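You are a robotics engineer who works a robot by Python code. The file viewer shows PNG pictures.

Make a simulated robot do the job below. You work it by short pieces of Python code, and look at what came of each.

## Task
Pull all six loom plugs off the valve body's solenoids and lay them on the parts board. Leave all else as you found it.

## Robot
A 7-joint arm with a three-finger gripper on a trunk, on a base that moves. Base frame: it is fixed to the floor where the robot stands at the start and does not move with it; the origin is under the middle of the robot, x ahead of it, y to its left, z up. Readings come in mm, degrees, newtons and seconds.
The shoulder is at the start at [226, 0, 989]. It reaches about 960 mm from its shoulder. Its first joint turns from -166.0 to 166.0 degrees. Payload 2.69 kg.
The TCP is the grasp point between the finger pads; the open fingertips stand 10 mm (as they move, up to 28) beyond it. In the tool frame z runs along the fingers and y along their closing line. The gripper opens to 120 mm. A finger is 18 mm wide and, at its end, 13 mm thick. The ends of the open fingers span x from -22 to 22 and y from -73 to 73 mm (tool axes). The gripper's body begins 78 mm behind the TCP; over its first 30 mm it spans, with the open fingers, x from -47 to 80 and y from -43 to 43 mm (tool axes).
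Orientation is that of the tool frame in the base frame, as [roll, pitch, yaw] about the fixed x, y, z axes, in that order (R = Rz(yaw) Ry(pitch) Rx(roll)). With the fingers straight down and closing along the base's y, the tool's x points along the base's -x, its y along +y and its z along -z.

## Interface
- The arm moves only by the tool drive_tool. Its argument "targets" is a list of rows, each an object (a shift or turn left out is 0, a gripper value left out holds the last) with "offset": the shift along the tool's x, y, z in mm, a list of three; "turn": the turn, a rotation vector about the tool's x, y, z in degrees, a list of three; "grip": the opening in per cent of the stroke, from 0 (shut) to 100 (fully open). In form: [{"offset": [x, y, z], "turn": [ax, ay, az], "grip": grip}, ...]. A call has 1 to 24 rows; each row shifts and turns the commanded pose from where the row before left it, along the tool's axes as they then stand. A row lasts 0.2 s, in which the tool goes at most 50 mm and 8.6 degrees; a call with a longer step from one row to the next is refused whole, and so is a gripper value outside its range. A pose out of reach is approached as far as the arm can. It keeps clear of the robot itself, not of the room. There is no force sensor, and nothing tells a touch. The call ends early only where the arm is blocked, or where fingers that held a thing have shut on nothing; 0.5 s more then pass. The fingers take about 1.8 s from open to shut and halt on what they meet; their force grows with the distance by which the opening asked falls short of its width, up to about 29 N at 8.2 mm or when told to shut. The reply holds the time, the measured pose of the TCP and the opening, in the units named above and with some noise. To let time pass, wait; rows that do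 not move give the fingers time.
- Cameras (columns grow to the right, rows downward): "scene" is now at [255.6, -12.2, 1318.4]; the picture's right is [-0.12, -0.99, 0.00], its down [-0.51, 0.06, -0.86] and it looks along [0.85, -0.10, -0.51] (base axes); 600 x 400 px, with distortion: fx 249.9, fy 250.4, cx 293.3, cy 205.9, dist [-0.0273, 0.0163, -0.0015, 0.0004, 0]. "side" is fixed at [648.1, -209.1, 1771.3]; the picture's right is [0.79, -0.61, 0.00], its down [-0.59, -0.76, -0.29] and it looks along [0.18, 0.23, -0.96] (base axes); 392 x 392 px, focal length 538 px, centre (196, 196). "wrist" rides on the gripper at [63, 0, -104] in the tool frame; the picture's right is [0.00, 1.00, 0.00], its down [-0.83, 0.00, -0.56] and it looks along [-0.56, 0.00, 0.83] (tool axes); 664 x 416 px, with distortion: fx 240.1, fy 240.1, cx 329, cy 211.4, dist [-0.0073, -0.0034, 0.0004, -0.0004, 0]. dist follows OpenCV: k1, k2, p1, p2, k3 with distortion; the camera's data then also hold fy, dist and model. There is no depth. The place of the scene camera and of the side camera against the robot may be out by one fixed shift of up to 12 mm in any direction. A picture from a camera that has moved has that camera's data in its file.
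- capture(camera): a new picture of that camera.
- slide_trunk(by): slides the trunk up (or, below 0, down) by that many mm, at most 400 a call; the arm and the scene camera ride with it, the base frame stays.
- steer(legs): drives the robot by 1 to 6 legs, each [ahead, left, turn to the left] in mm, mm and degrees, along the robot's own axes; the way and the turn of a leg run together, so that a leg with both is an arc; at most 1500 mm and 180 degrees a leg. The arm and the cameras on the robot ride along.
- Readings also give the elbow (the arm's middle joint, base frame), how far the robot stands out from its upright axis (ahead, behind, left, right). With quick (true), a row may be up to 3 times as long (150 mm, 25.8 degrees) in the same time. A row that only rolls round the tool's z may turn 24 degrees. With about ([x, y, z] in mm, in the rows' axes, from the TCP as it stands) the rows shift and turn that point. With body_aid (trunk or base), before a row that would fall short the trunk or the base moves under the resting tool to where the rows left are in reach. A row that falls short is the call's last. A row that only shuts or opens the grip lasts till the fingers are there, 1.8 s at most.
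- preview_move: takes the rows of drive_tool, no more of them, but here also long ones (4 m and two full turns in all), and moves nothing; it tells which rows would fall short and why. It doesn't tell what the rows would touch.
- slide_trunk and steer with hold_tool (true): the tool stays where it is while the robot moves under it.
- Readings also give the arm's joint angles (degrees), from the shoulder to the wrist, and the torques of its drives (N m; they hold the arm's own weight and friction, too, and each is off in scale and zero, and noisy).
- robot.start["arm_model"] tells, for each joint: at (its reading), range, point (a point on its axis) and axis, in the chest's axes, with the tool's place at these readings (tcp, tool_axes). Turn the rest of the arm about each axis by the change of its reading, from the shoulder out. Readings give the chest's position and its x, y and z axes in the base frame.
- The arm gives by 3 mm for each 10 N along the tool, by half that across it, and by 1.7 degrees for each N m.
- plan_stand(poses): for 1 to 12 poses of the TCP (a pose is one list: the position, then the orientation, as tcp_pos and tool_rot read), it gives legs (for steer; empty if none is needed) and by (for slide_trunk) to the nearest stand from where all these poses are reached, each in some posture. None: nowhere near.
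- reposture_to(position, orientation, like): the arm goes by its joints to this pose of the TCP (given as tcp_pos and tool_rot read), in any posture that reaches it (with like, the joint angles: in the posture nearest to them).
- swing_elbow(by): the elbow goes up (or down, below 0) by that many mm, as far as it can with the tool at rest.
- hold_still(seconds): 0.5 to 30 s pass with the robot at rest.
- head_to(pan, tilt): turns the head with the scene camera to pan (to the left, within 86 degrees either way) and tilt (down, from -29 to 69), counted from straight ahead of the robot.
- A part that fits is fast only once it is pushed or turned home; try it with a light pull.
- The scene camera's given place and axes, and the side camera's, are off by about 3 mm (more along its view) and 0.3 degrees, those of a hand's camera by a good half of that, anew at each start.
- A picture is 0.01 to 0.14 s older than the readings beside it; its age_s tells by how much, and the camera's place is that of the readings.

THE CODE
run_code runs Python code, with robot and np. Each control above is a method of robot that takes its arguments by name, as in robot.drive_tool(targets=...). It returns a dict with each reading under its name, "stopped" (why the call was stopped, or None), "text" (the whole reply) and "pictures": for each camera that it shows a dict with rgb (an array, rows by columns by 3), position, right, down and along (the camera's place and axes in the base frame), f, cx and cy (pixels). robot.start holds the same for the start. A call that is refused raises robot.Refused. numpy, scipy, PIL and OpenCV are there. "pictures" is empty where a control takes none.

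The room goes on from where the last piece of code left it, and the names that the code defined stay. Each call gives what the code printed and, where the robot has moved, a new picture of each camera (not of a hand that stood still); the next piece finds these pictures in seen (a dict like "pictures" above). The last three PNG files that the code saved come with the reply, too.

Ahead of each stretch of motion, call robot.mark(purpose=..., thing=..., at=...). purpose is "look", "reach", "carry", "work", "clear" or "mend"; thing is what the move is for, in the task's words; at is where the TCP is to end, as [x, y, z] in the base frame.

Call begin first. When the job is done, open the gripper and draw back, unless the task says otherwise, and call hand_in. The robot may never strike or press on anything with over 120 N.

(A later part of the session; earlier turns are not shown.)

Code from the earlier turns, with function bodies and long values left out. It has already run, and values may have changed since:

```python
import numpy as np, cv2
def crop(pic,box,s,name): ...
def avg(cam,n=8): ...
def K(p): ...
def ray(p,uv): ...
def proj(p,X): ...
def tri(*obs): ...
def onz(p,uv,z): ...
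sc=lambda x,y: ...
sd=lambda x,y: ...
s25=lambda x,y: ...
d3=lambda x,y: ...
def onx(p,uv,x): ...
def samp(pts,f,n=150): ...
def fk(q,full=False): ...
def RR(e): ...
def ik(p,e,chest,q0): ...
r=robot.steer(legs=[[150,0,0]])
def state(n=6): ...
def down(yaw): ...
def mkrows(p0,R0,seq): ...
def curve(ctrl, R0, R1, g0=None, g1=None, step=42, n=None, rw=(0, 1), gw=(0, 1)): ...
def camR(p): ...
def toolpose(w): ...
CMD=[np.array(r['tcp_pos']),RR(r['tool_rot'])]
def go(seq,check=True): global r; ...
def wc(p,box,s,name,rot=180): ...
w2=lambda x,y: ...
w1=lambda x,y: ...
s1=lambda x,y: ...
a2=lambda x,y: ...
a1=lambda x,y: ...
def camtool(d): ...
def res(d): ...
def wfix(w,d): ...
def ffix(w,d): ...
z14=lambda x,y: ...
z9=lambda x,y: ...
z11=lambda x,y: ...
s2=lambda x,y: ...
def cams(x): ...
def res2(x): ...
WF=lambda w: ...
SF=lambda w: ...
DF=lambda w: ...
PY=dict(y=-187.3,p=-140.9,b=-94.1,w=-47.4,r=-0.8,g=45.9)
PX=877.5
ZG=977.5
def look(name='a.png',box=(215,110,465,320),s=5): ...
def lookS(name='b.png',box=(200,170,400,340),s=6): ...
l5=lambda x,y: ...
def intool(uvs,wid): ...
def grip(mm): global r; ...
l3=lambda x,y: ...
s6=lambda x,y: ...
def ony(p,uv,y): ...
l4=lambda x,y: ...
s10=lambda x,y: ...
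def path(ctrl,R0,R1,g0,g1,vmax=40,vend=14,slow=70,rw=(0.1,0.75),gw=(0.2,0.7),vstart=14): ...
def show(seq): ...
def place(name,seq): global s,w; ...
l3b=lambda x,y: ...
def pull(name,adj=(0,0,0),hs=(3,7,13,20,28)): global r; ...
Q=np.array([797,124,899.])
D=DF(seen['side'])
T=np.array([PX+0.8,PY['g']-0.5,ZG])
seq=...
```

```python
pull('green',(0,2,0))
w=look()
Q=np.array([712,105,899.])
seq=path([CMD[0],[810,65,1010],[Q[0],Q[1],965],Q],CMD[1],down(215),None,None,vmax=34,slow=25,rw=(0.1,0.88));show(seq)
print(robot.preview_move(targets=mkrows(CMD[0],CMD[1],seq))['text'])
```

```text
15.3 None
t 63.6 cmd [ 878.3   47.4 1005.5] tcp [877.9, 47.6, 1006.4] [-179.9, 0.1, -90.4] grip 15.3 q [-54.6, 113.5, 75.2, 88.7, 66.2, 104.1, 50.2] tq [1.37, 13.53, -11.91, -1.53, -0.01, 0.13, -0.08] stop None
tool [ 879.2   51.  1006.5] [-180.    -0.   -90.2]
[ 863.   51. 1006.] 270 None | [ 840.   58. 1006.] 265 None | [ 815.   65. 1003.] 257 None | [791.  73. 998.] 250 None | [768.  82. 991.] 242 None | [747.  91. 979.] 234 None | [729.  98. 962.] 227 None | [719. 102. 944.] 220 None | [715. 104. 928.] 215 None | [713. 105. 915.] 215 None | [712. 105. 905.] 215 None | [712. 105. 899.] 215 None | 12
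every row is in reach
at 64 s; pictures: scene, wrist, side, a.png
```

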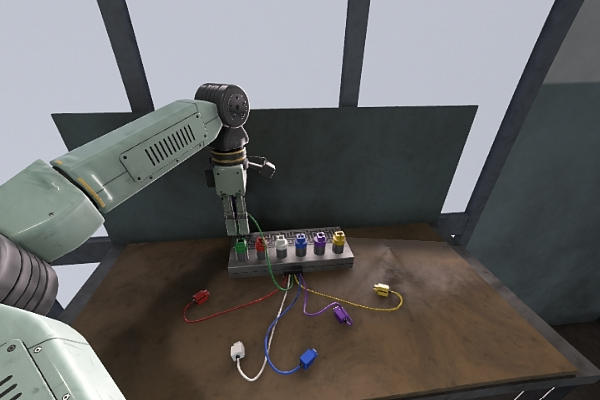

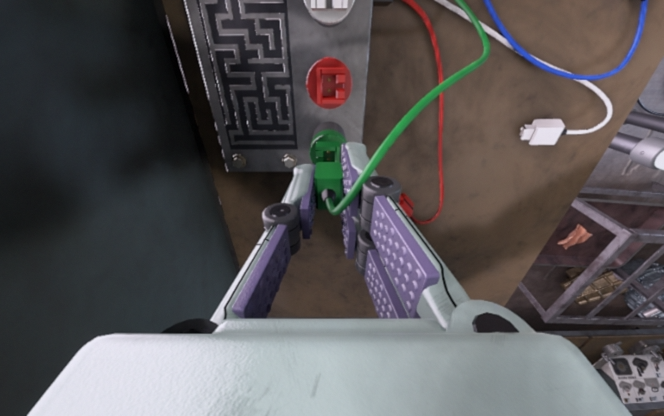

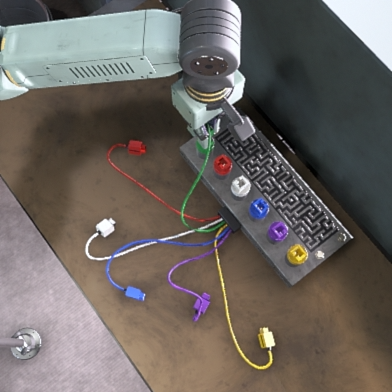

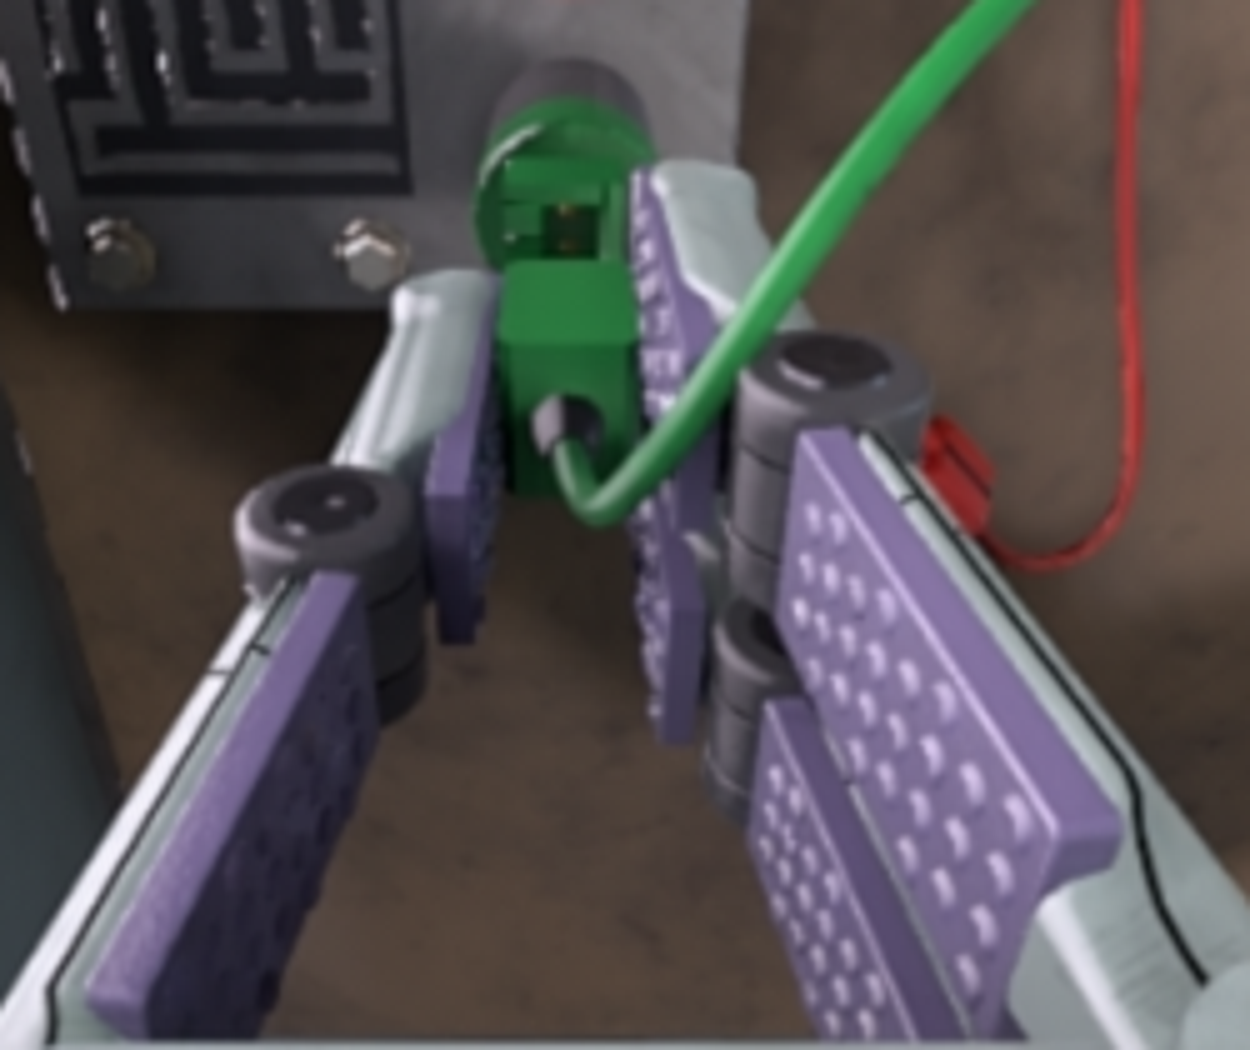

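```python
place('green',seq)
s=lookS(box=(110,230,350,390),s=5.5)
```

```text
t 66.4 cmd [712. 105. 899.] tcp [713.8, 106.8, 898.9] [180.0, 0.2, -145.2] grip 15.3 q [-84.3, 103.6, 71.1, 127.5, 67.9, 96.0, 98.6] tq [0.19, 9.67, -11.36, -1.27, 0.1, 0.0, -0.07] stop None
tool [715.2 107.2 899.6] [-179.8    0.3 -145.1]
grip 55.6 [713.7, 106.9, 898.8] [0.77, 10.16, -11.21, -1.46, 0.02, 0.09, -0.11] None
tool [715.2 107.3 899.6] [-179.8    0.3 -145.1]
at 68 s; pictures: scene, wrist, side, c.png, a.png, b.png
```

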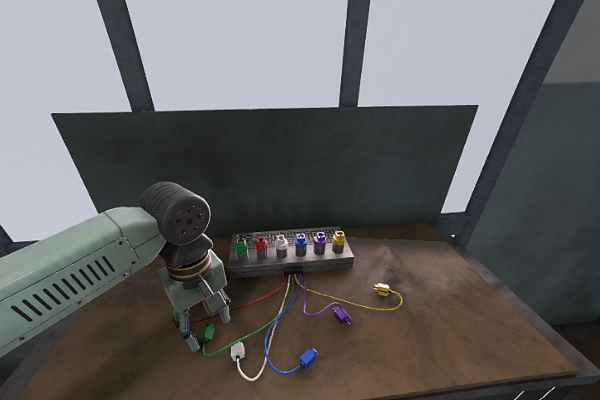

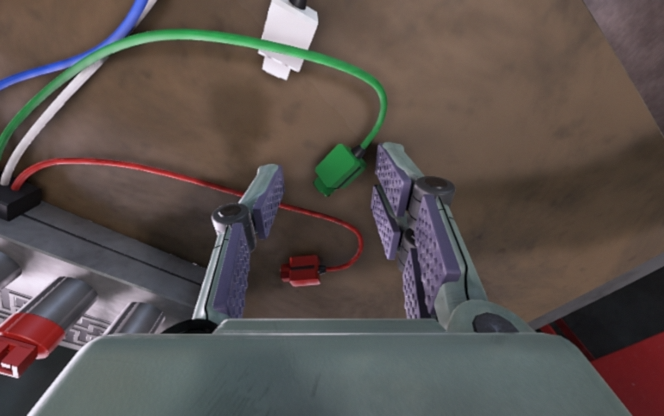

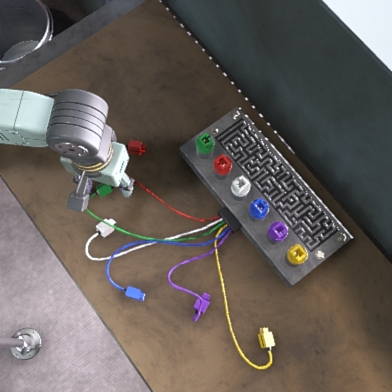

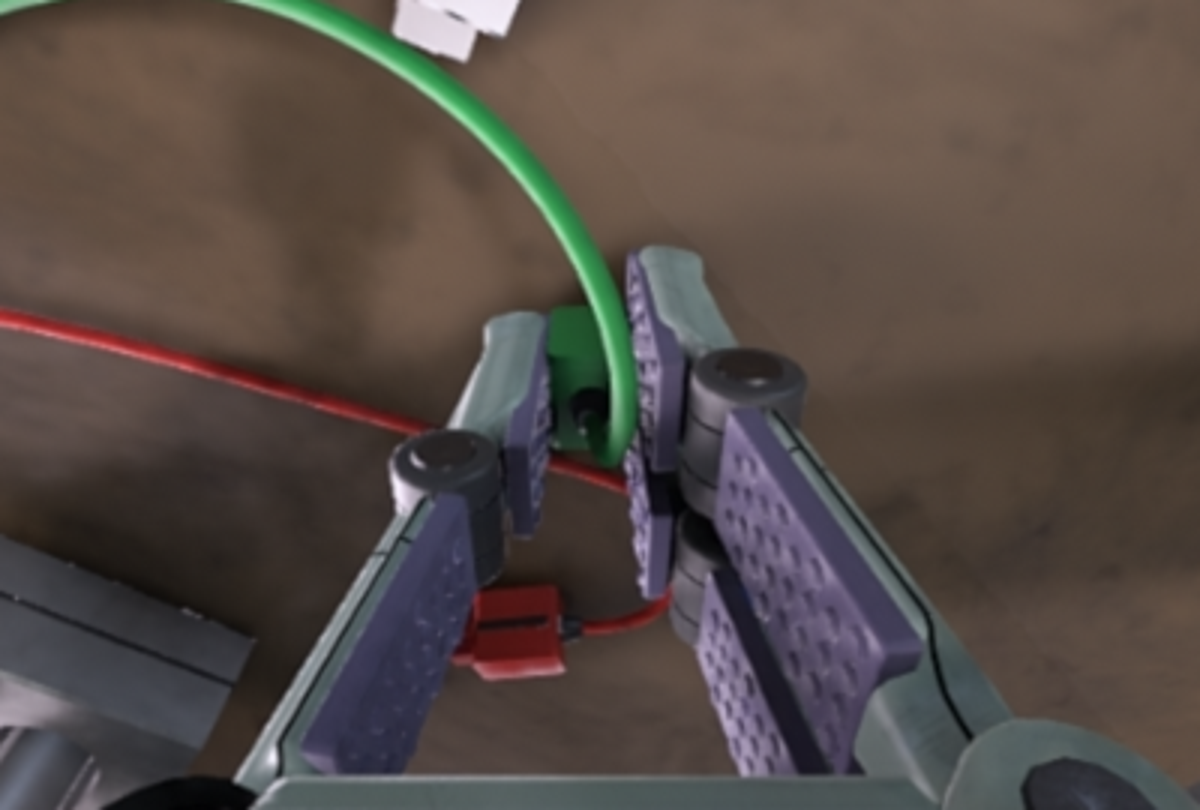

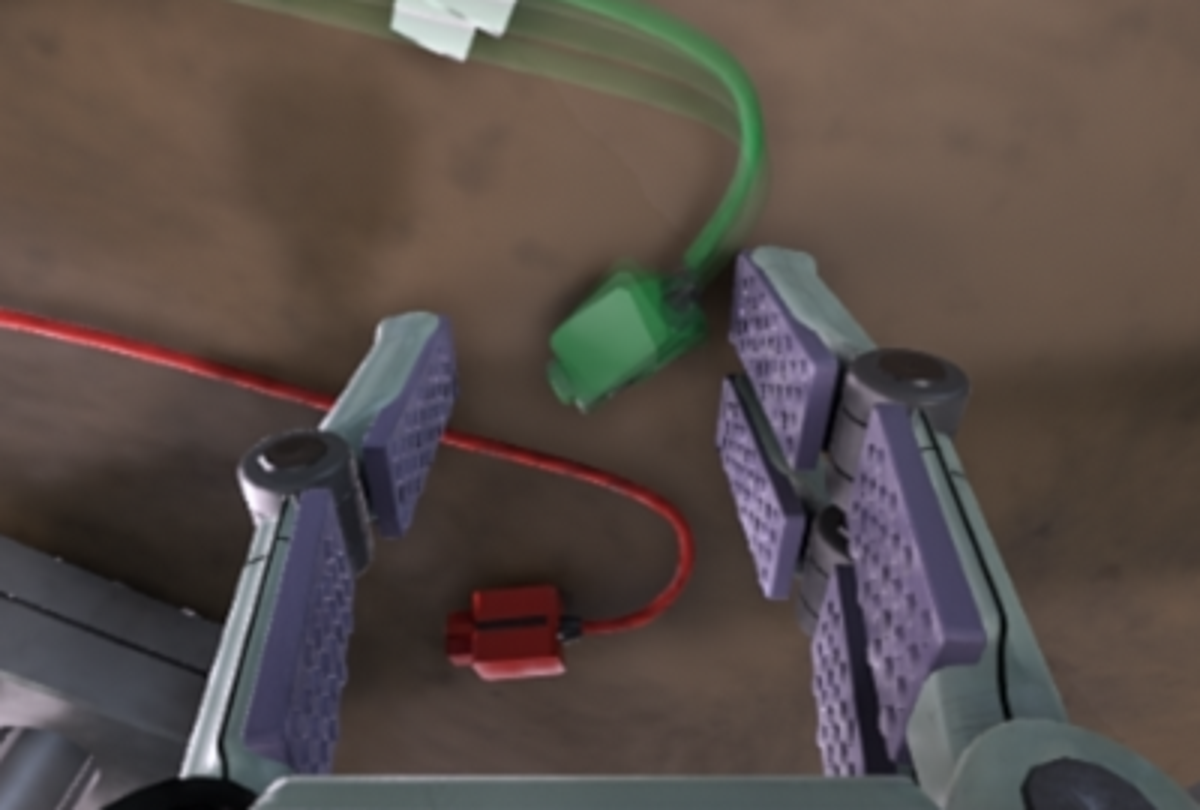

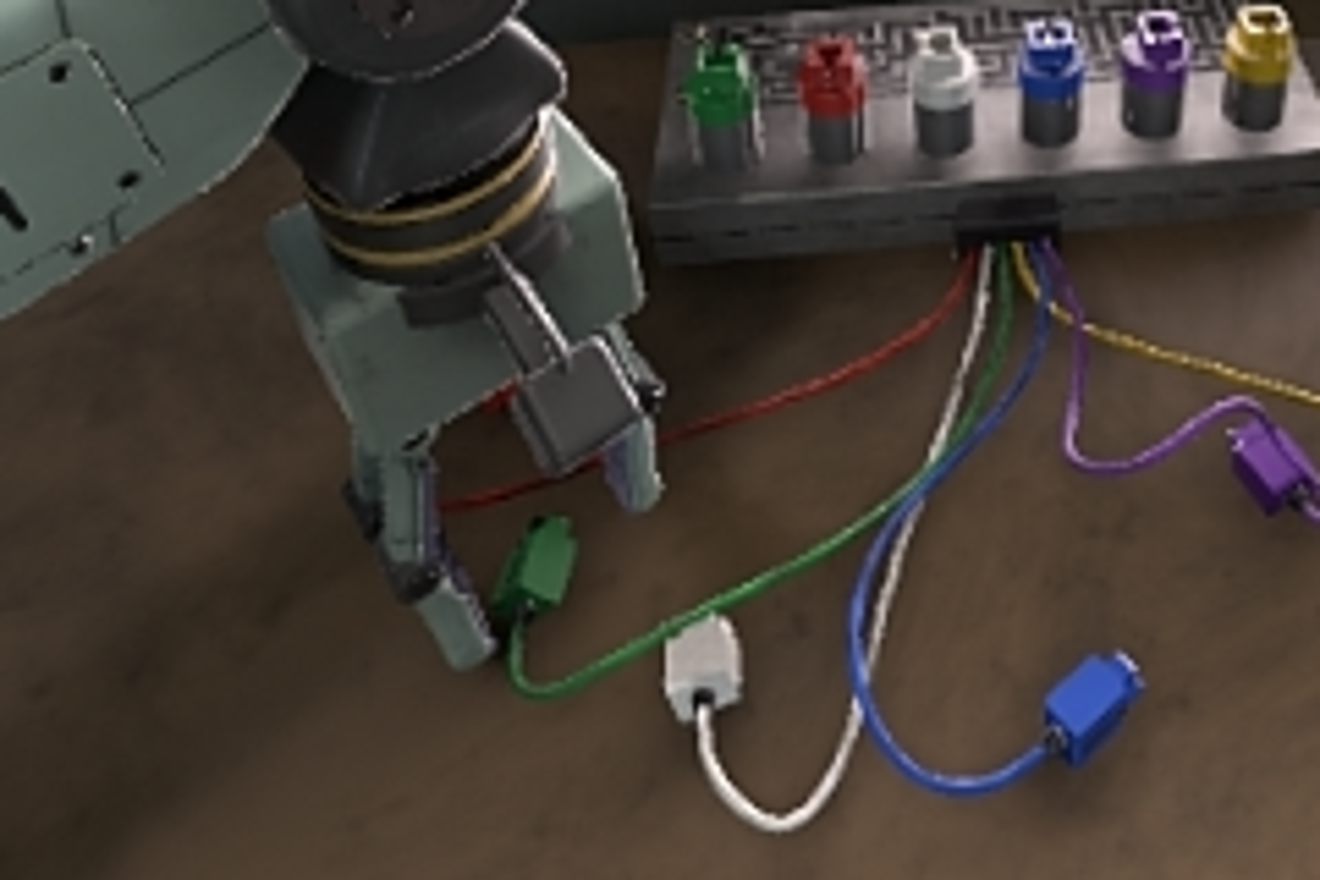

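```python
E=np.array([712,105,1040.])
robot.mark(purpose='clear',thing='green loom plug',at=E.tolist())
go(path([CMD[0],E],CMD[1],CMD[1],55,120,vmax=34,vend=30,slow=0,gw=(0.2,0.9)))
s=avg('scene',8);d=avg('side',8);w=avg('wrist',5)
s=avg('scene',8);d=avg('side',8)
crop(s,(170,220,420,395),5.5,'a.png');crop(d,(60,110,330,385),4.5,'b.png');crop(w,(0,0,460,330),3,'c.png')
```

```text
t 69.6 cmd [ 712.  105. 1040.] tcp [710.8, 105.6, 1040.1] [-179.9, 0.0, -145.2] grip 120.0 q [-82.8, 113.3, 57.1, 113.6, 54.1, 107.4, 101.7] tq [1.01, 9.97, -10.09, -2.77, -0.03, 0.21, -0.16] stop None
at 70 s; pictures: scene, wrist, side, a.png, b.png, c.png
```

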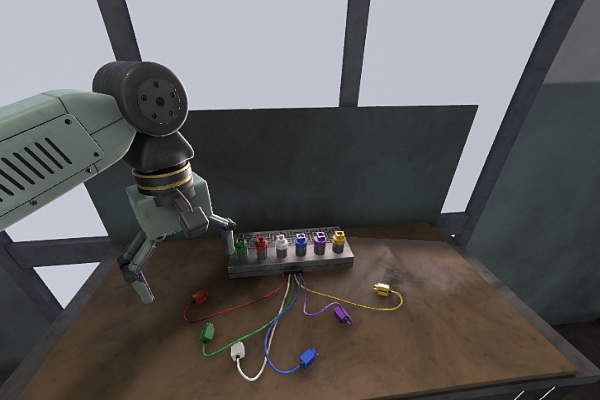

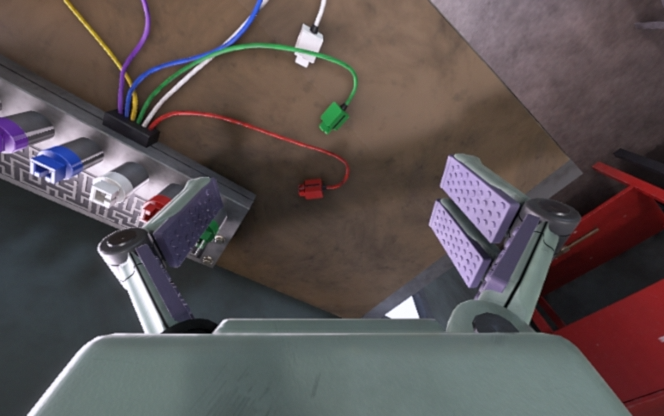

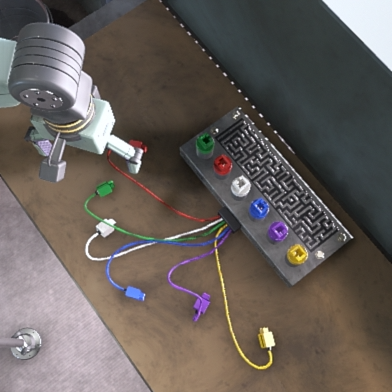

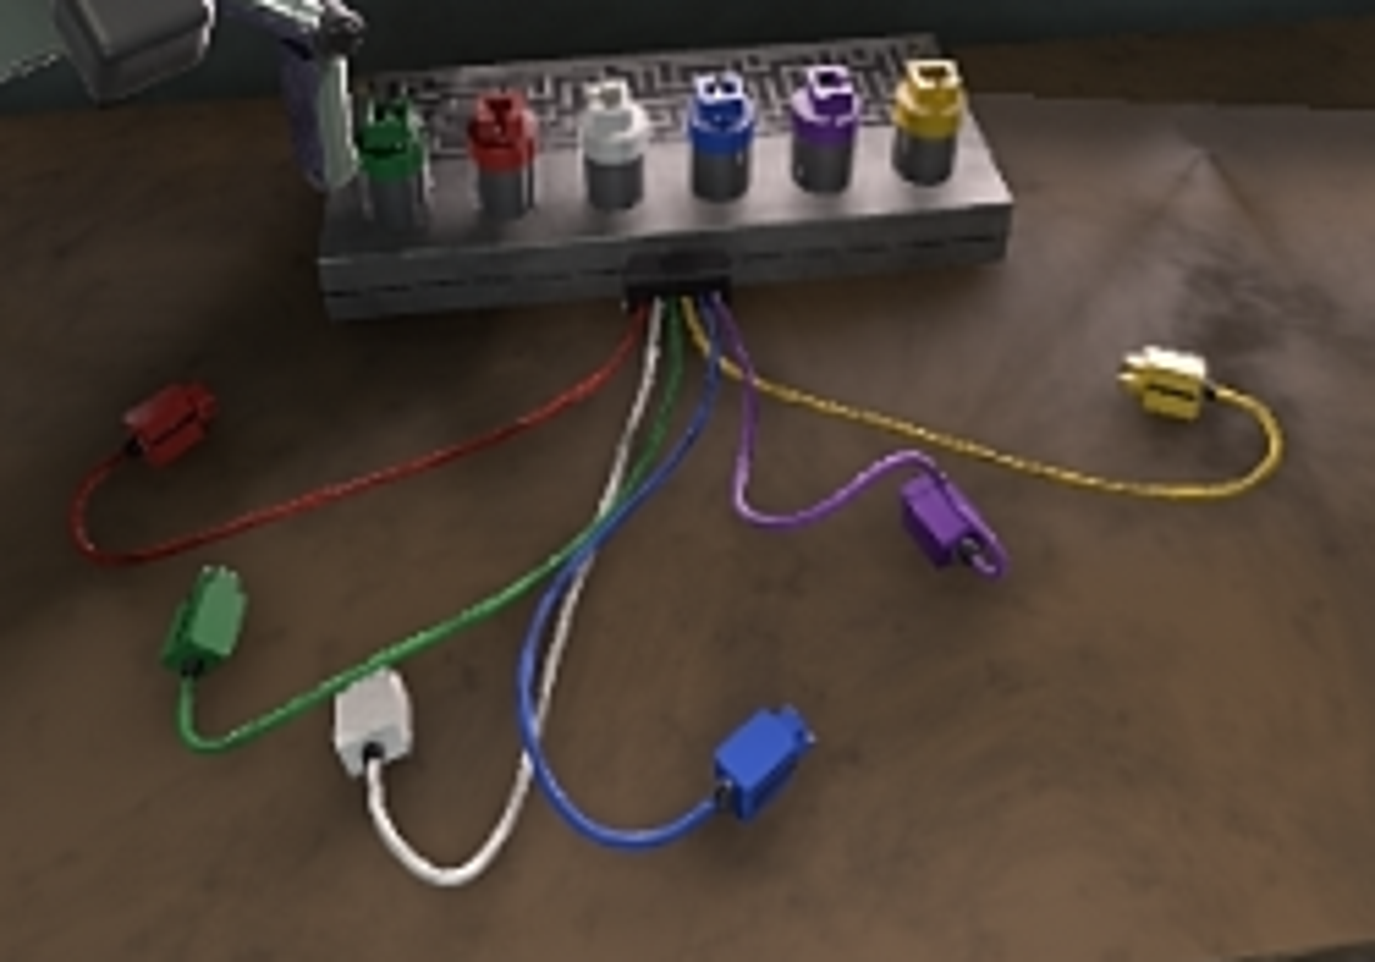

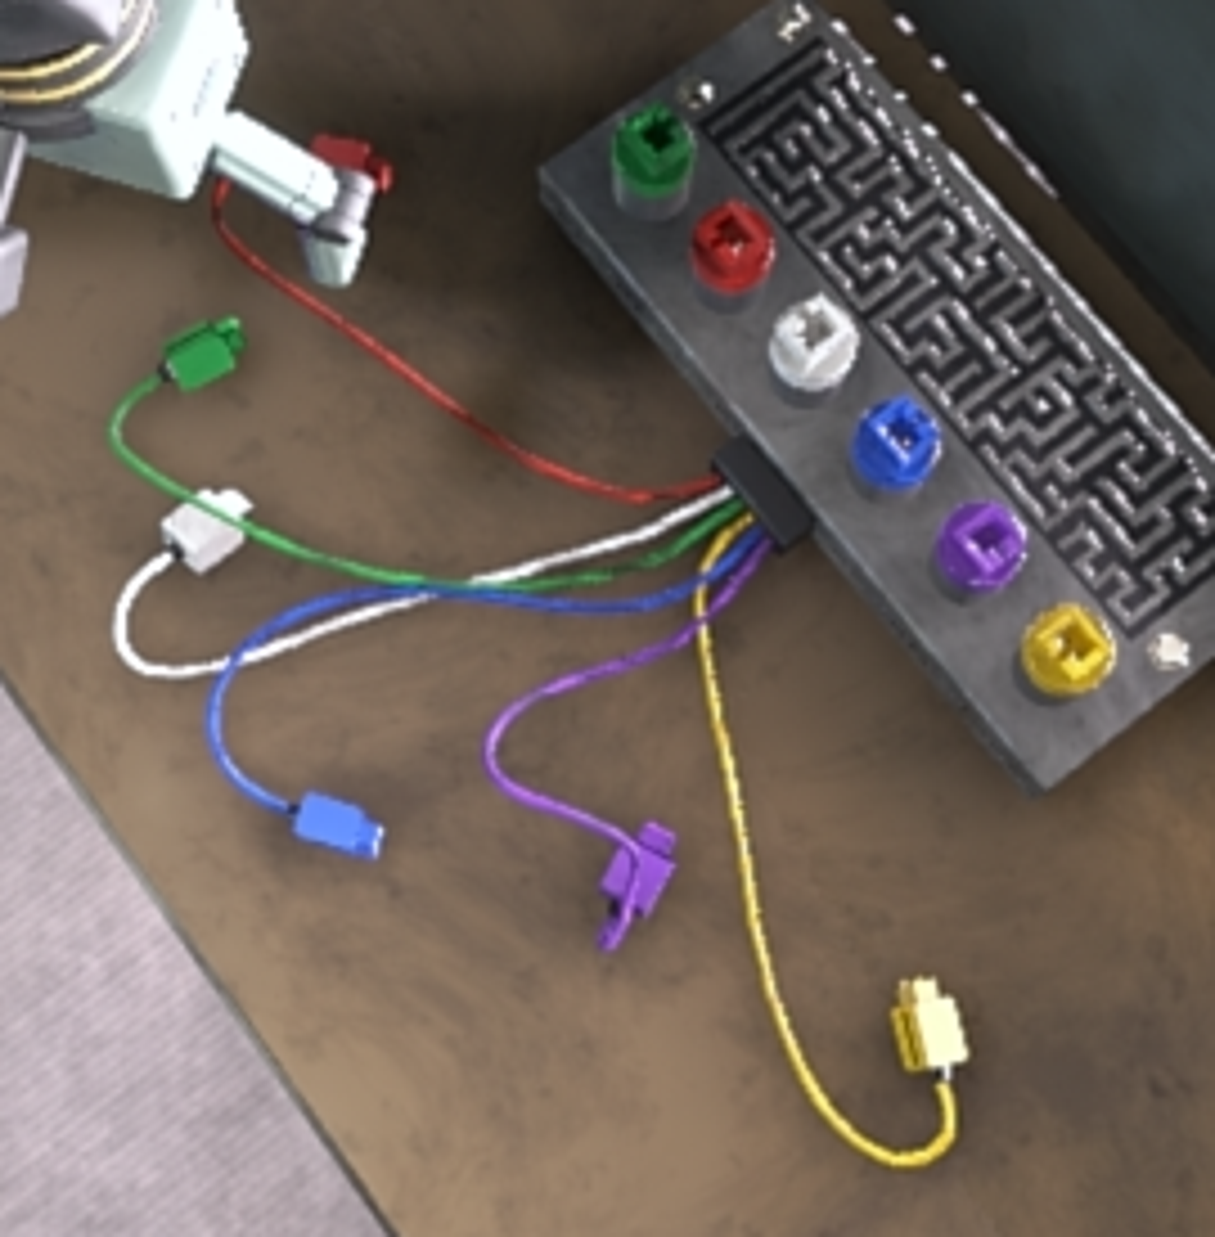

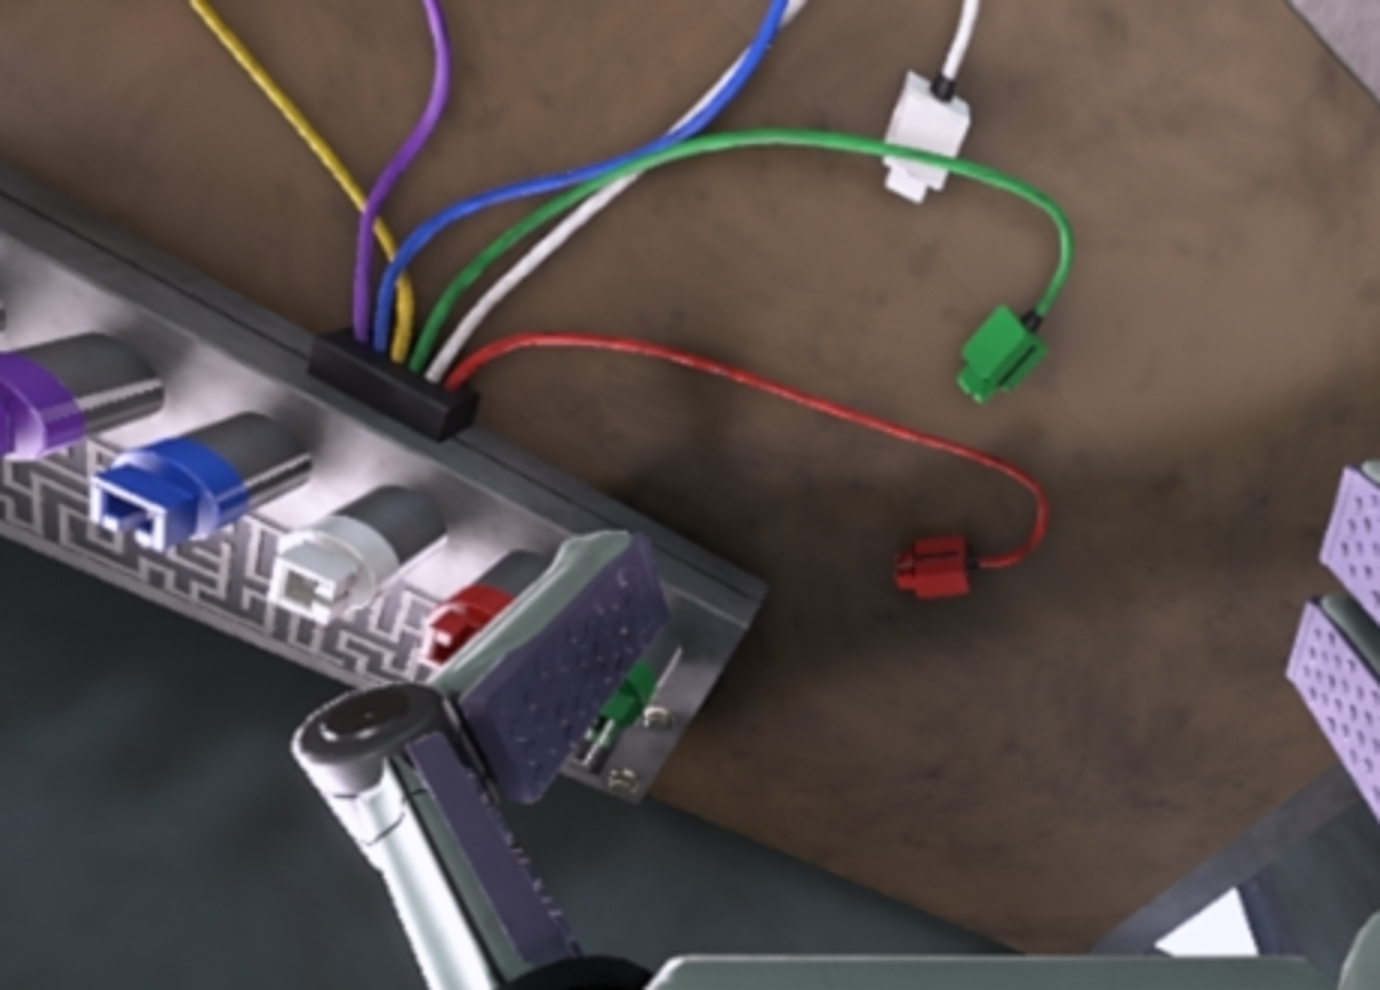

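```python
fs=lambda x,y:(170+x/5.5-.5,220+y/5.5-.5);fd=lambda x,y:(60+x/4.5-.5,110+y/4.5-.5);fw=lambda x,y:(x/3-.5,y/3-.5)
for n,a,b in [('g',(193,666),(165,375)),('w',(373,755),(173,551)),('b',(724,797),(292,810)),('p',(968,549),(620,912)),('y',(1212,393),(942,1072))]:
    print(n,tri((SF(s),fs(*a)),(DF(d),fd(*b))))
print('r',tri((SF(s),fs(130,447)),(WF(w),fw(973,564))))
d2=avg('side',8);df=np.abs(d2['rgb'].astype(int)-d['rgb']).max(2)[130:375,70:290];print(df.max(),(df>25).sum())
```

```text
g (array([688.7, 105.2, 876.3]), [0.4, 0.4])
w (array([651.9,  45.3, 879.6]), [0.8, 0.8])
b (array([630.8, -59. , 873.2]), [1.5, 1.5])
p (array([ 703.7, -158.8,  870.6]), [0.1, 0.1])
y (array([ 758.5, -273.5,  872.1]), [1.8, 1.8])
r (array([787.2, 149.1, 865.9]), [1.6, 1.6])
2 0
at 70 s; pictures: none, as the robot has not moved
```

```python
print('w nose',tri((SF(s),fs(377,680)),(DF(d),fd(234,500)),(WF(w),fw(905,187))))
print('g nose',tri((SF(s),fs(220,582)),(DF(d),fd(235,333)),(WF(w),fw(973,388))))
print('w mid',tri((SF(s),fs(373,727)),(DF(d),fd(203,530)),(WF(w),fw(927,132))))
print('g mid',tri((SF(s),fs(204,627)),(DF(d),fd(199,357)),(WF(w),fw(1004,349))))
```

```text
w nose (array([682.6,  50.3, 867.2]), [3.6, 1.9, 2.1])
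g nose (array([721.5, 104.7, 871.7]), [2.4, 1.6, 2.7])
w mid (array([666.2,  48.8, 868.2]), [2.0, 0.8, 1.5])
g mid (array([704.5, 106.2, 871.8]), [1.4, 1.4, 2.2])
at 70 s; pictures: none, as the robot has not moved
```

Request:
hand_in()

```text
Handed in.
```

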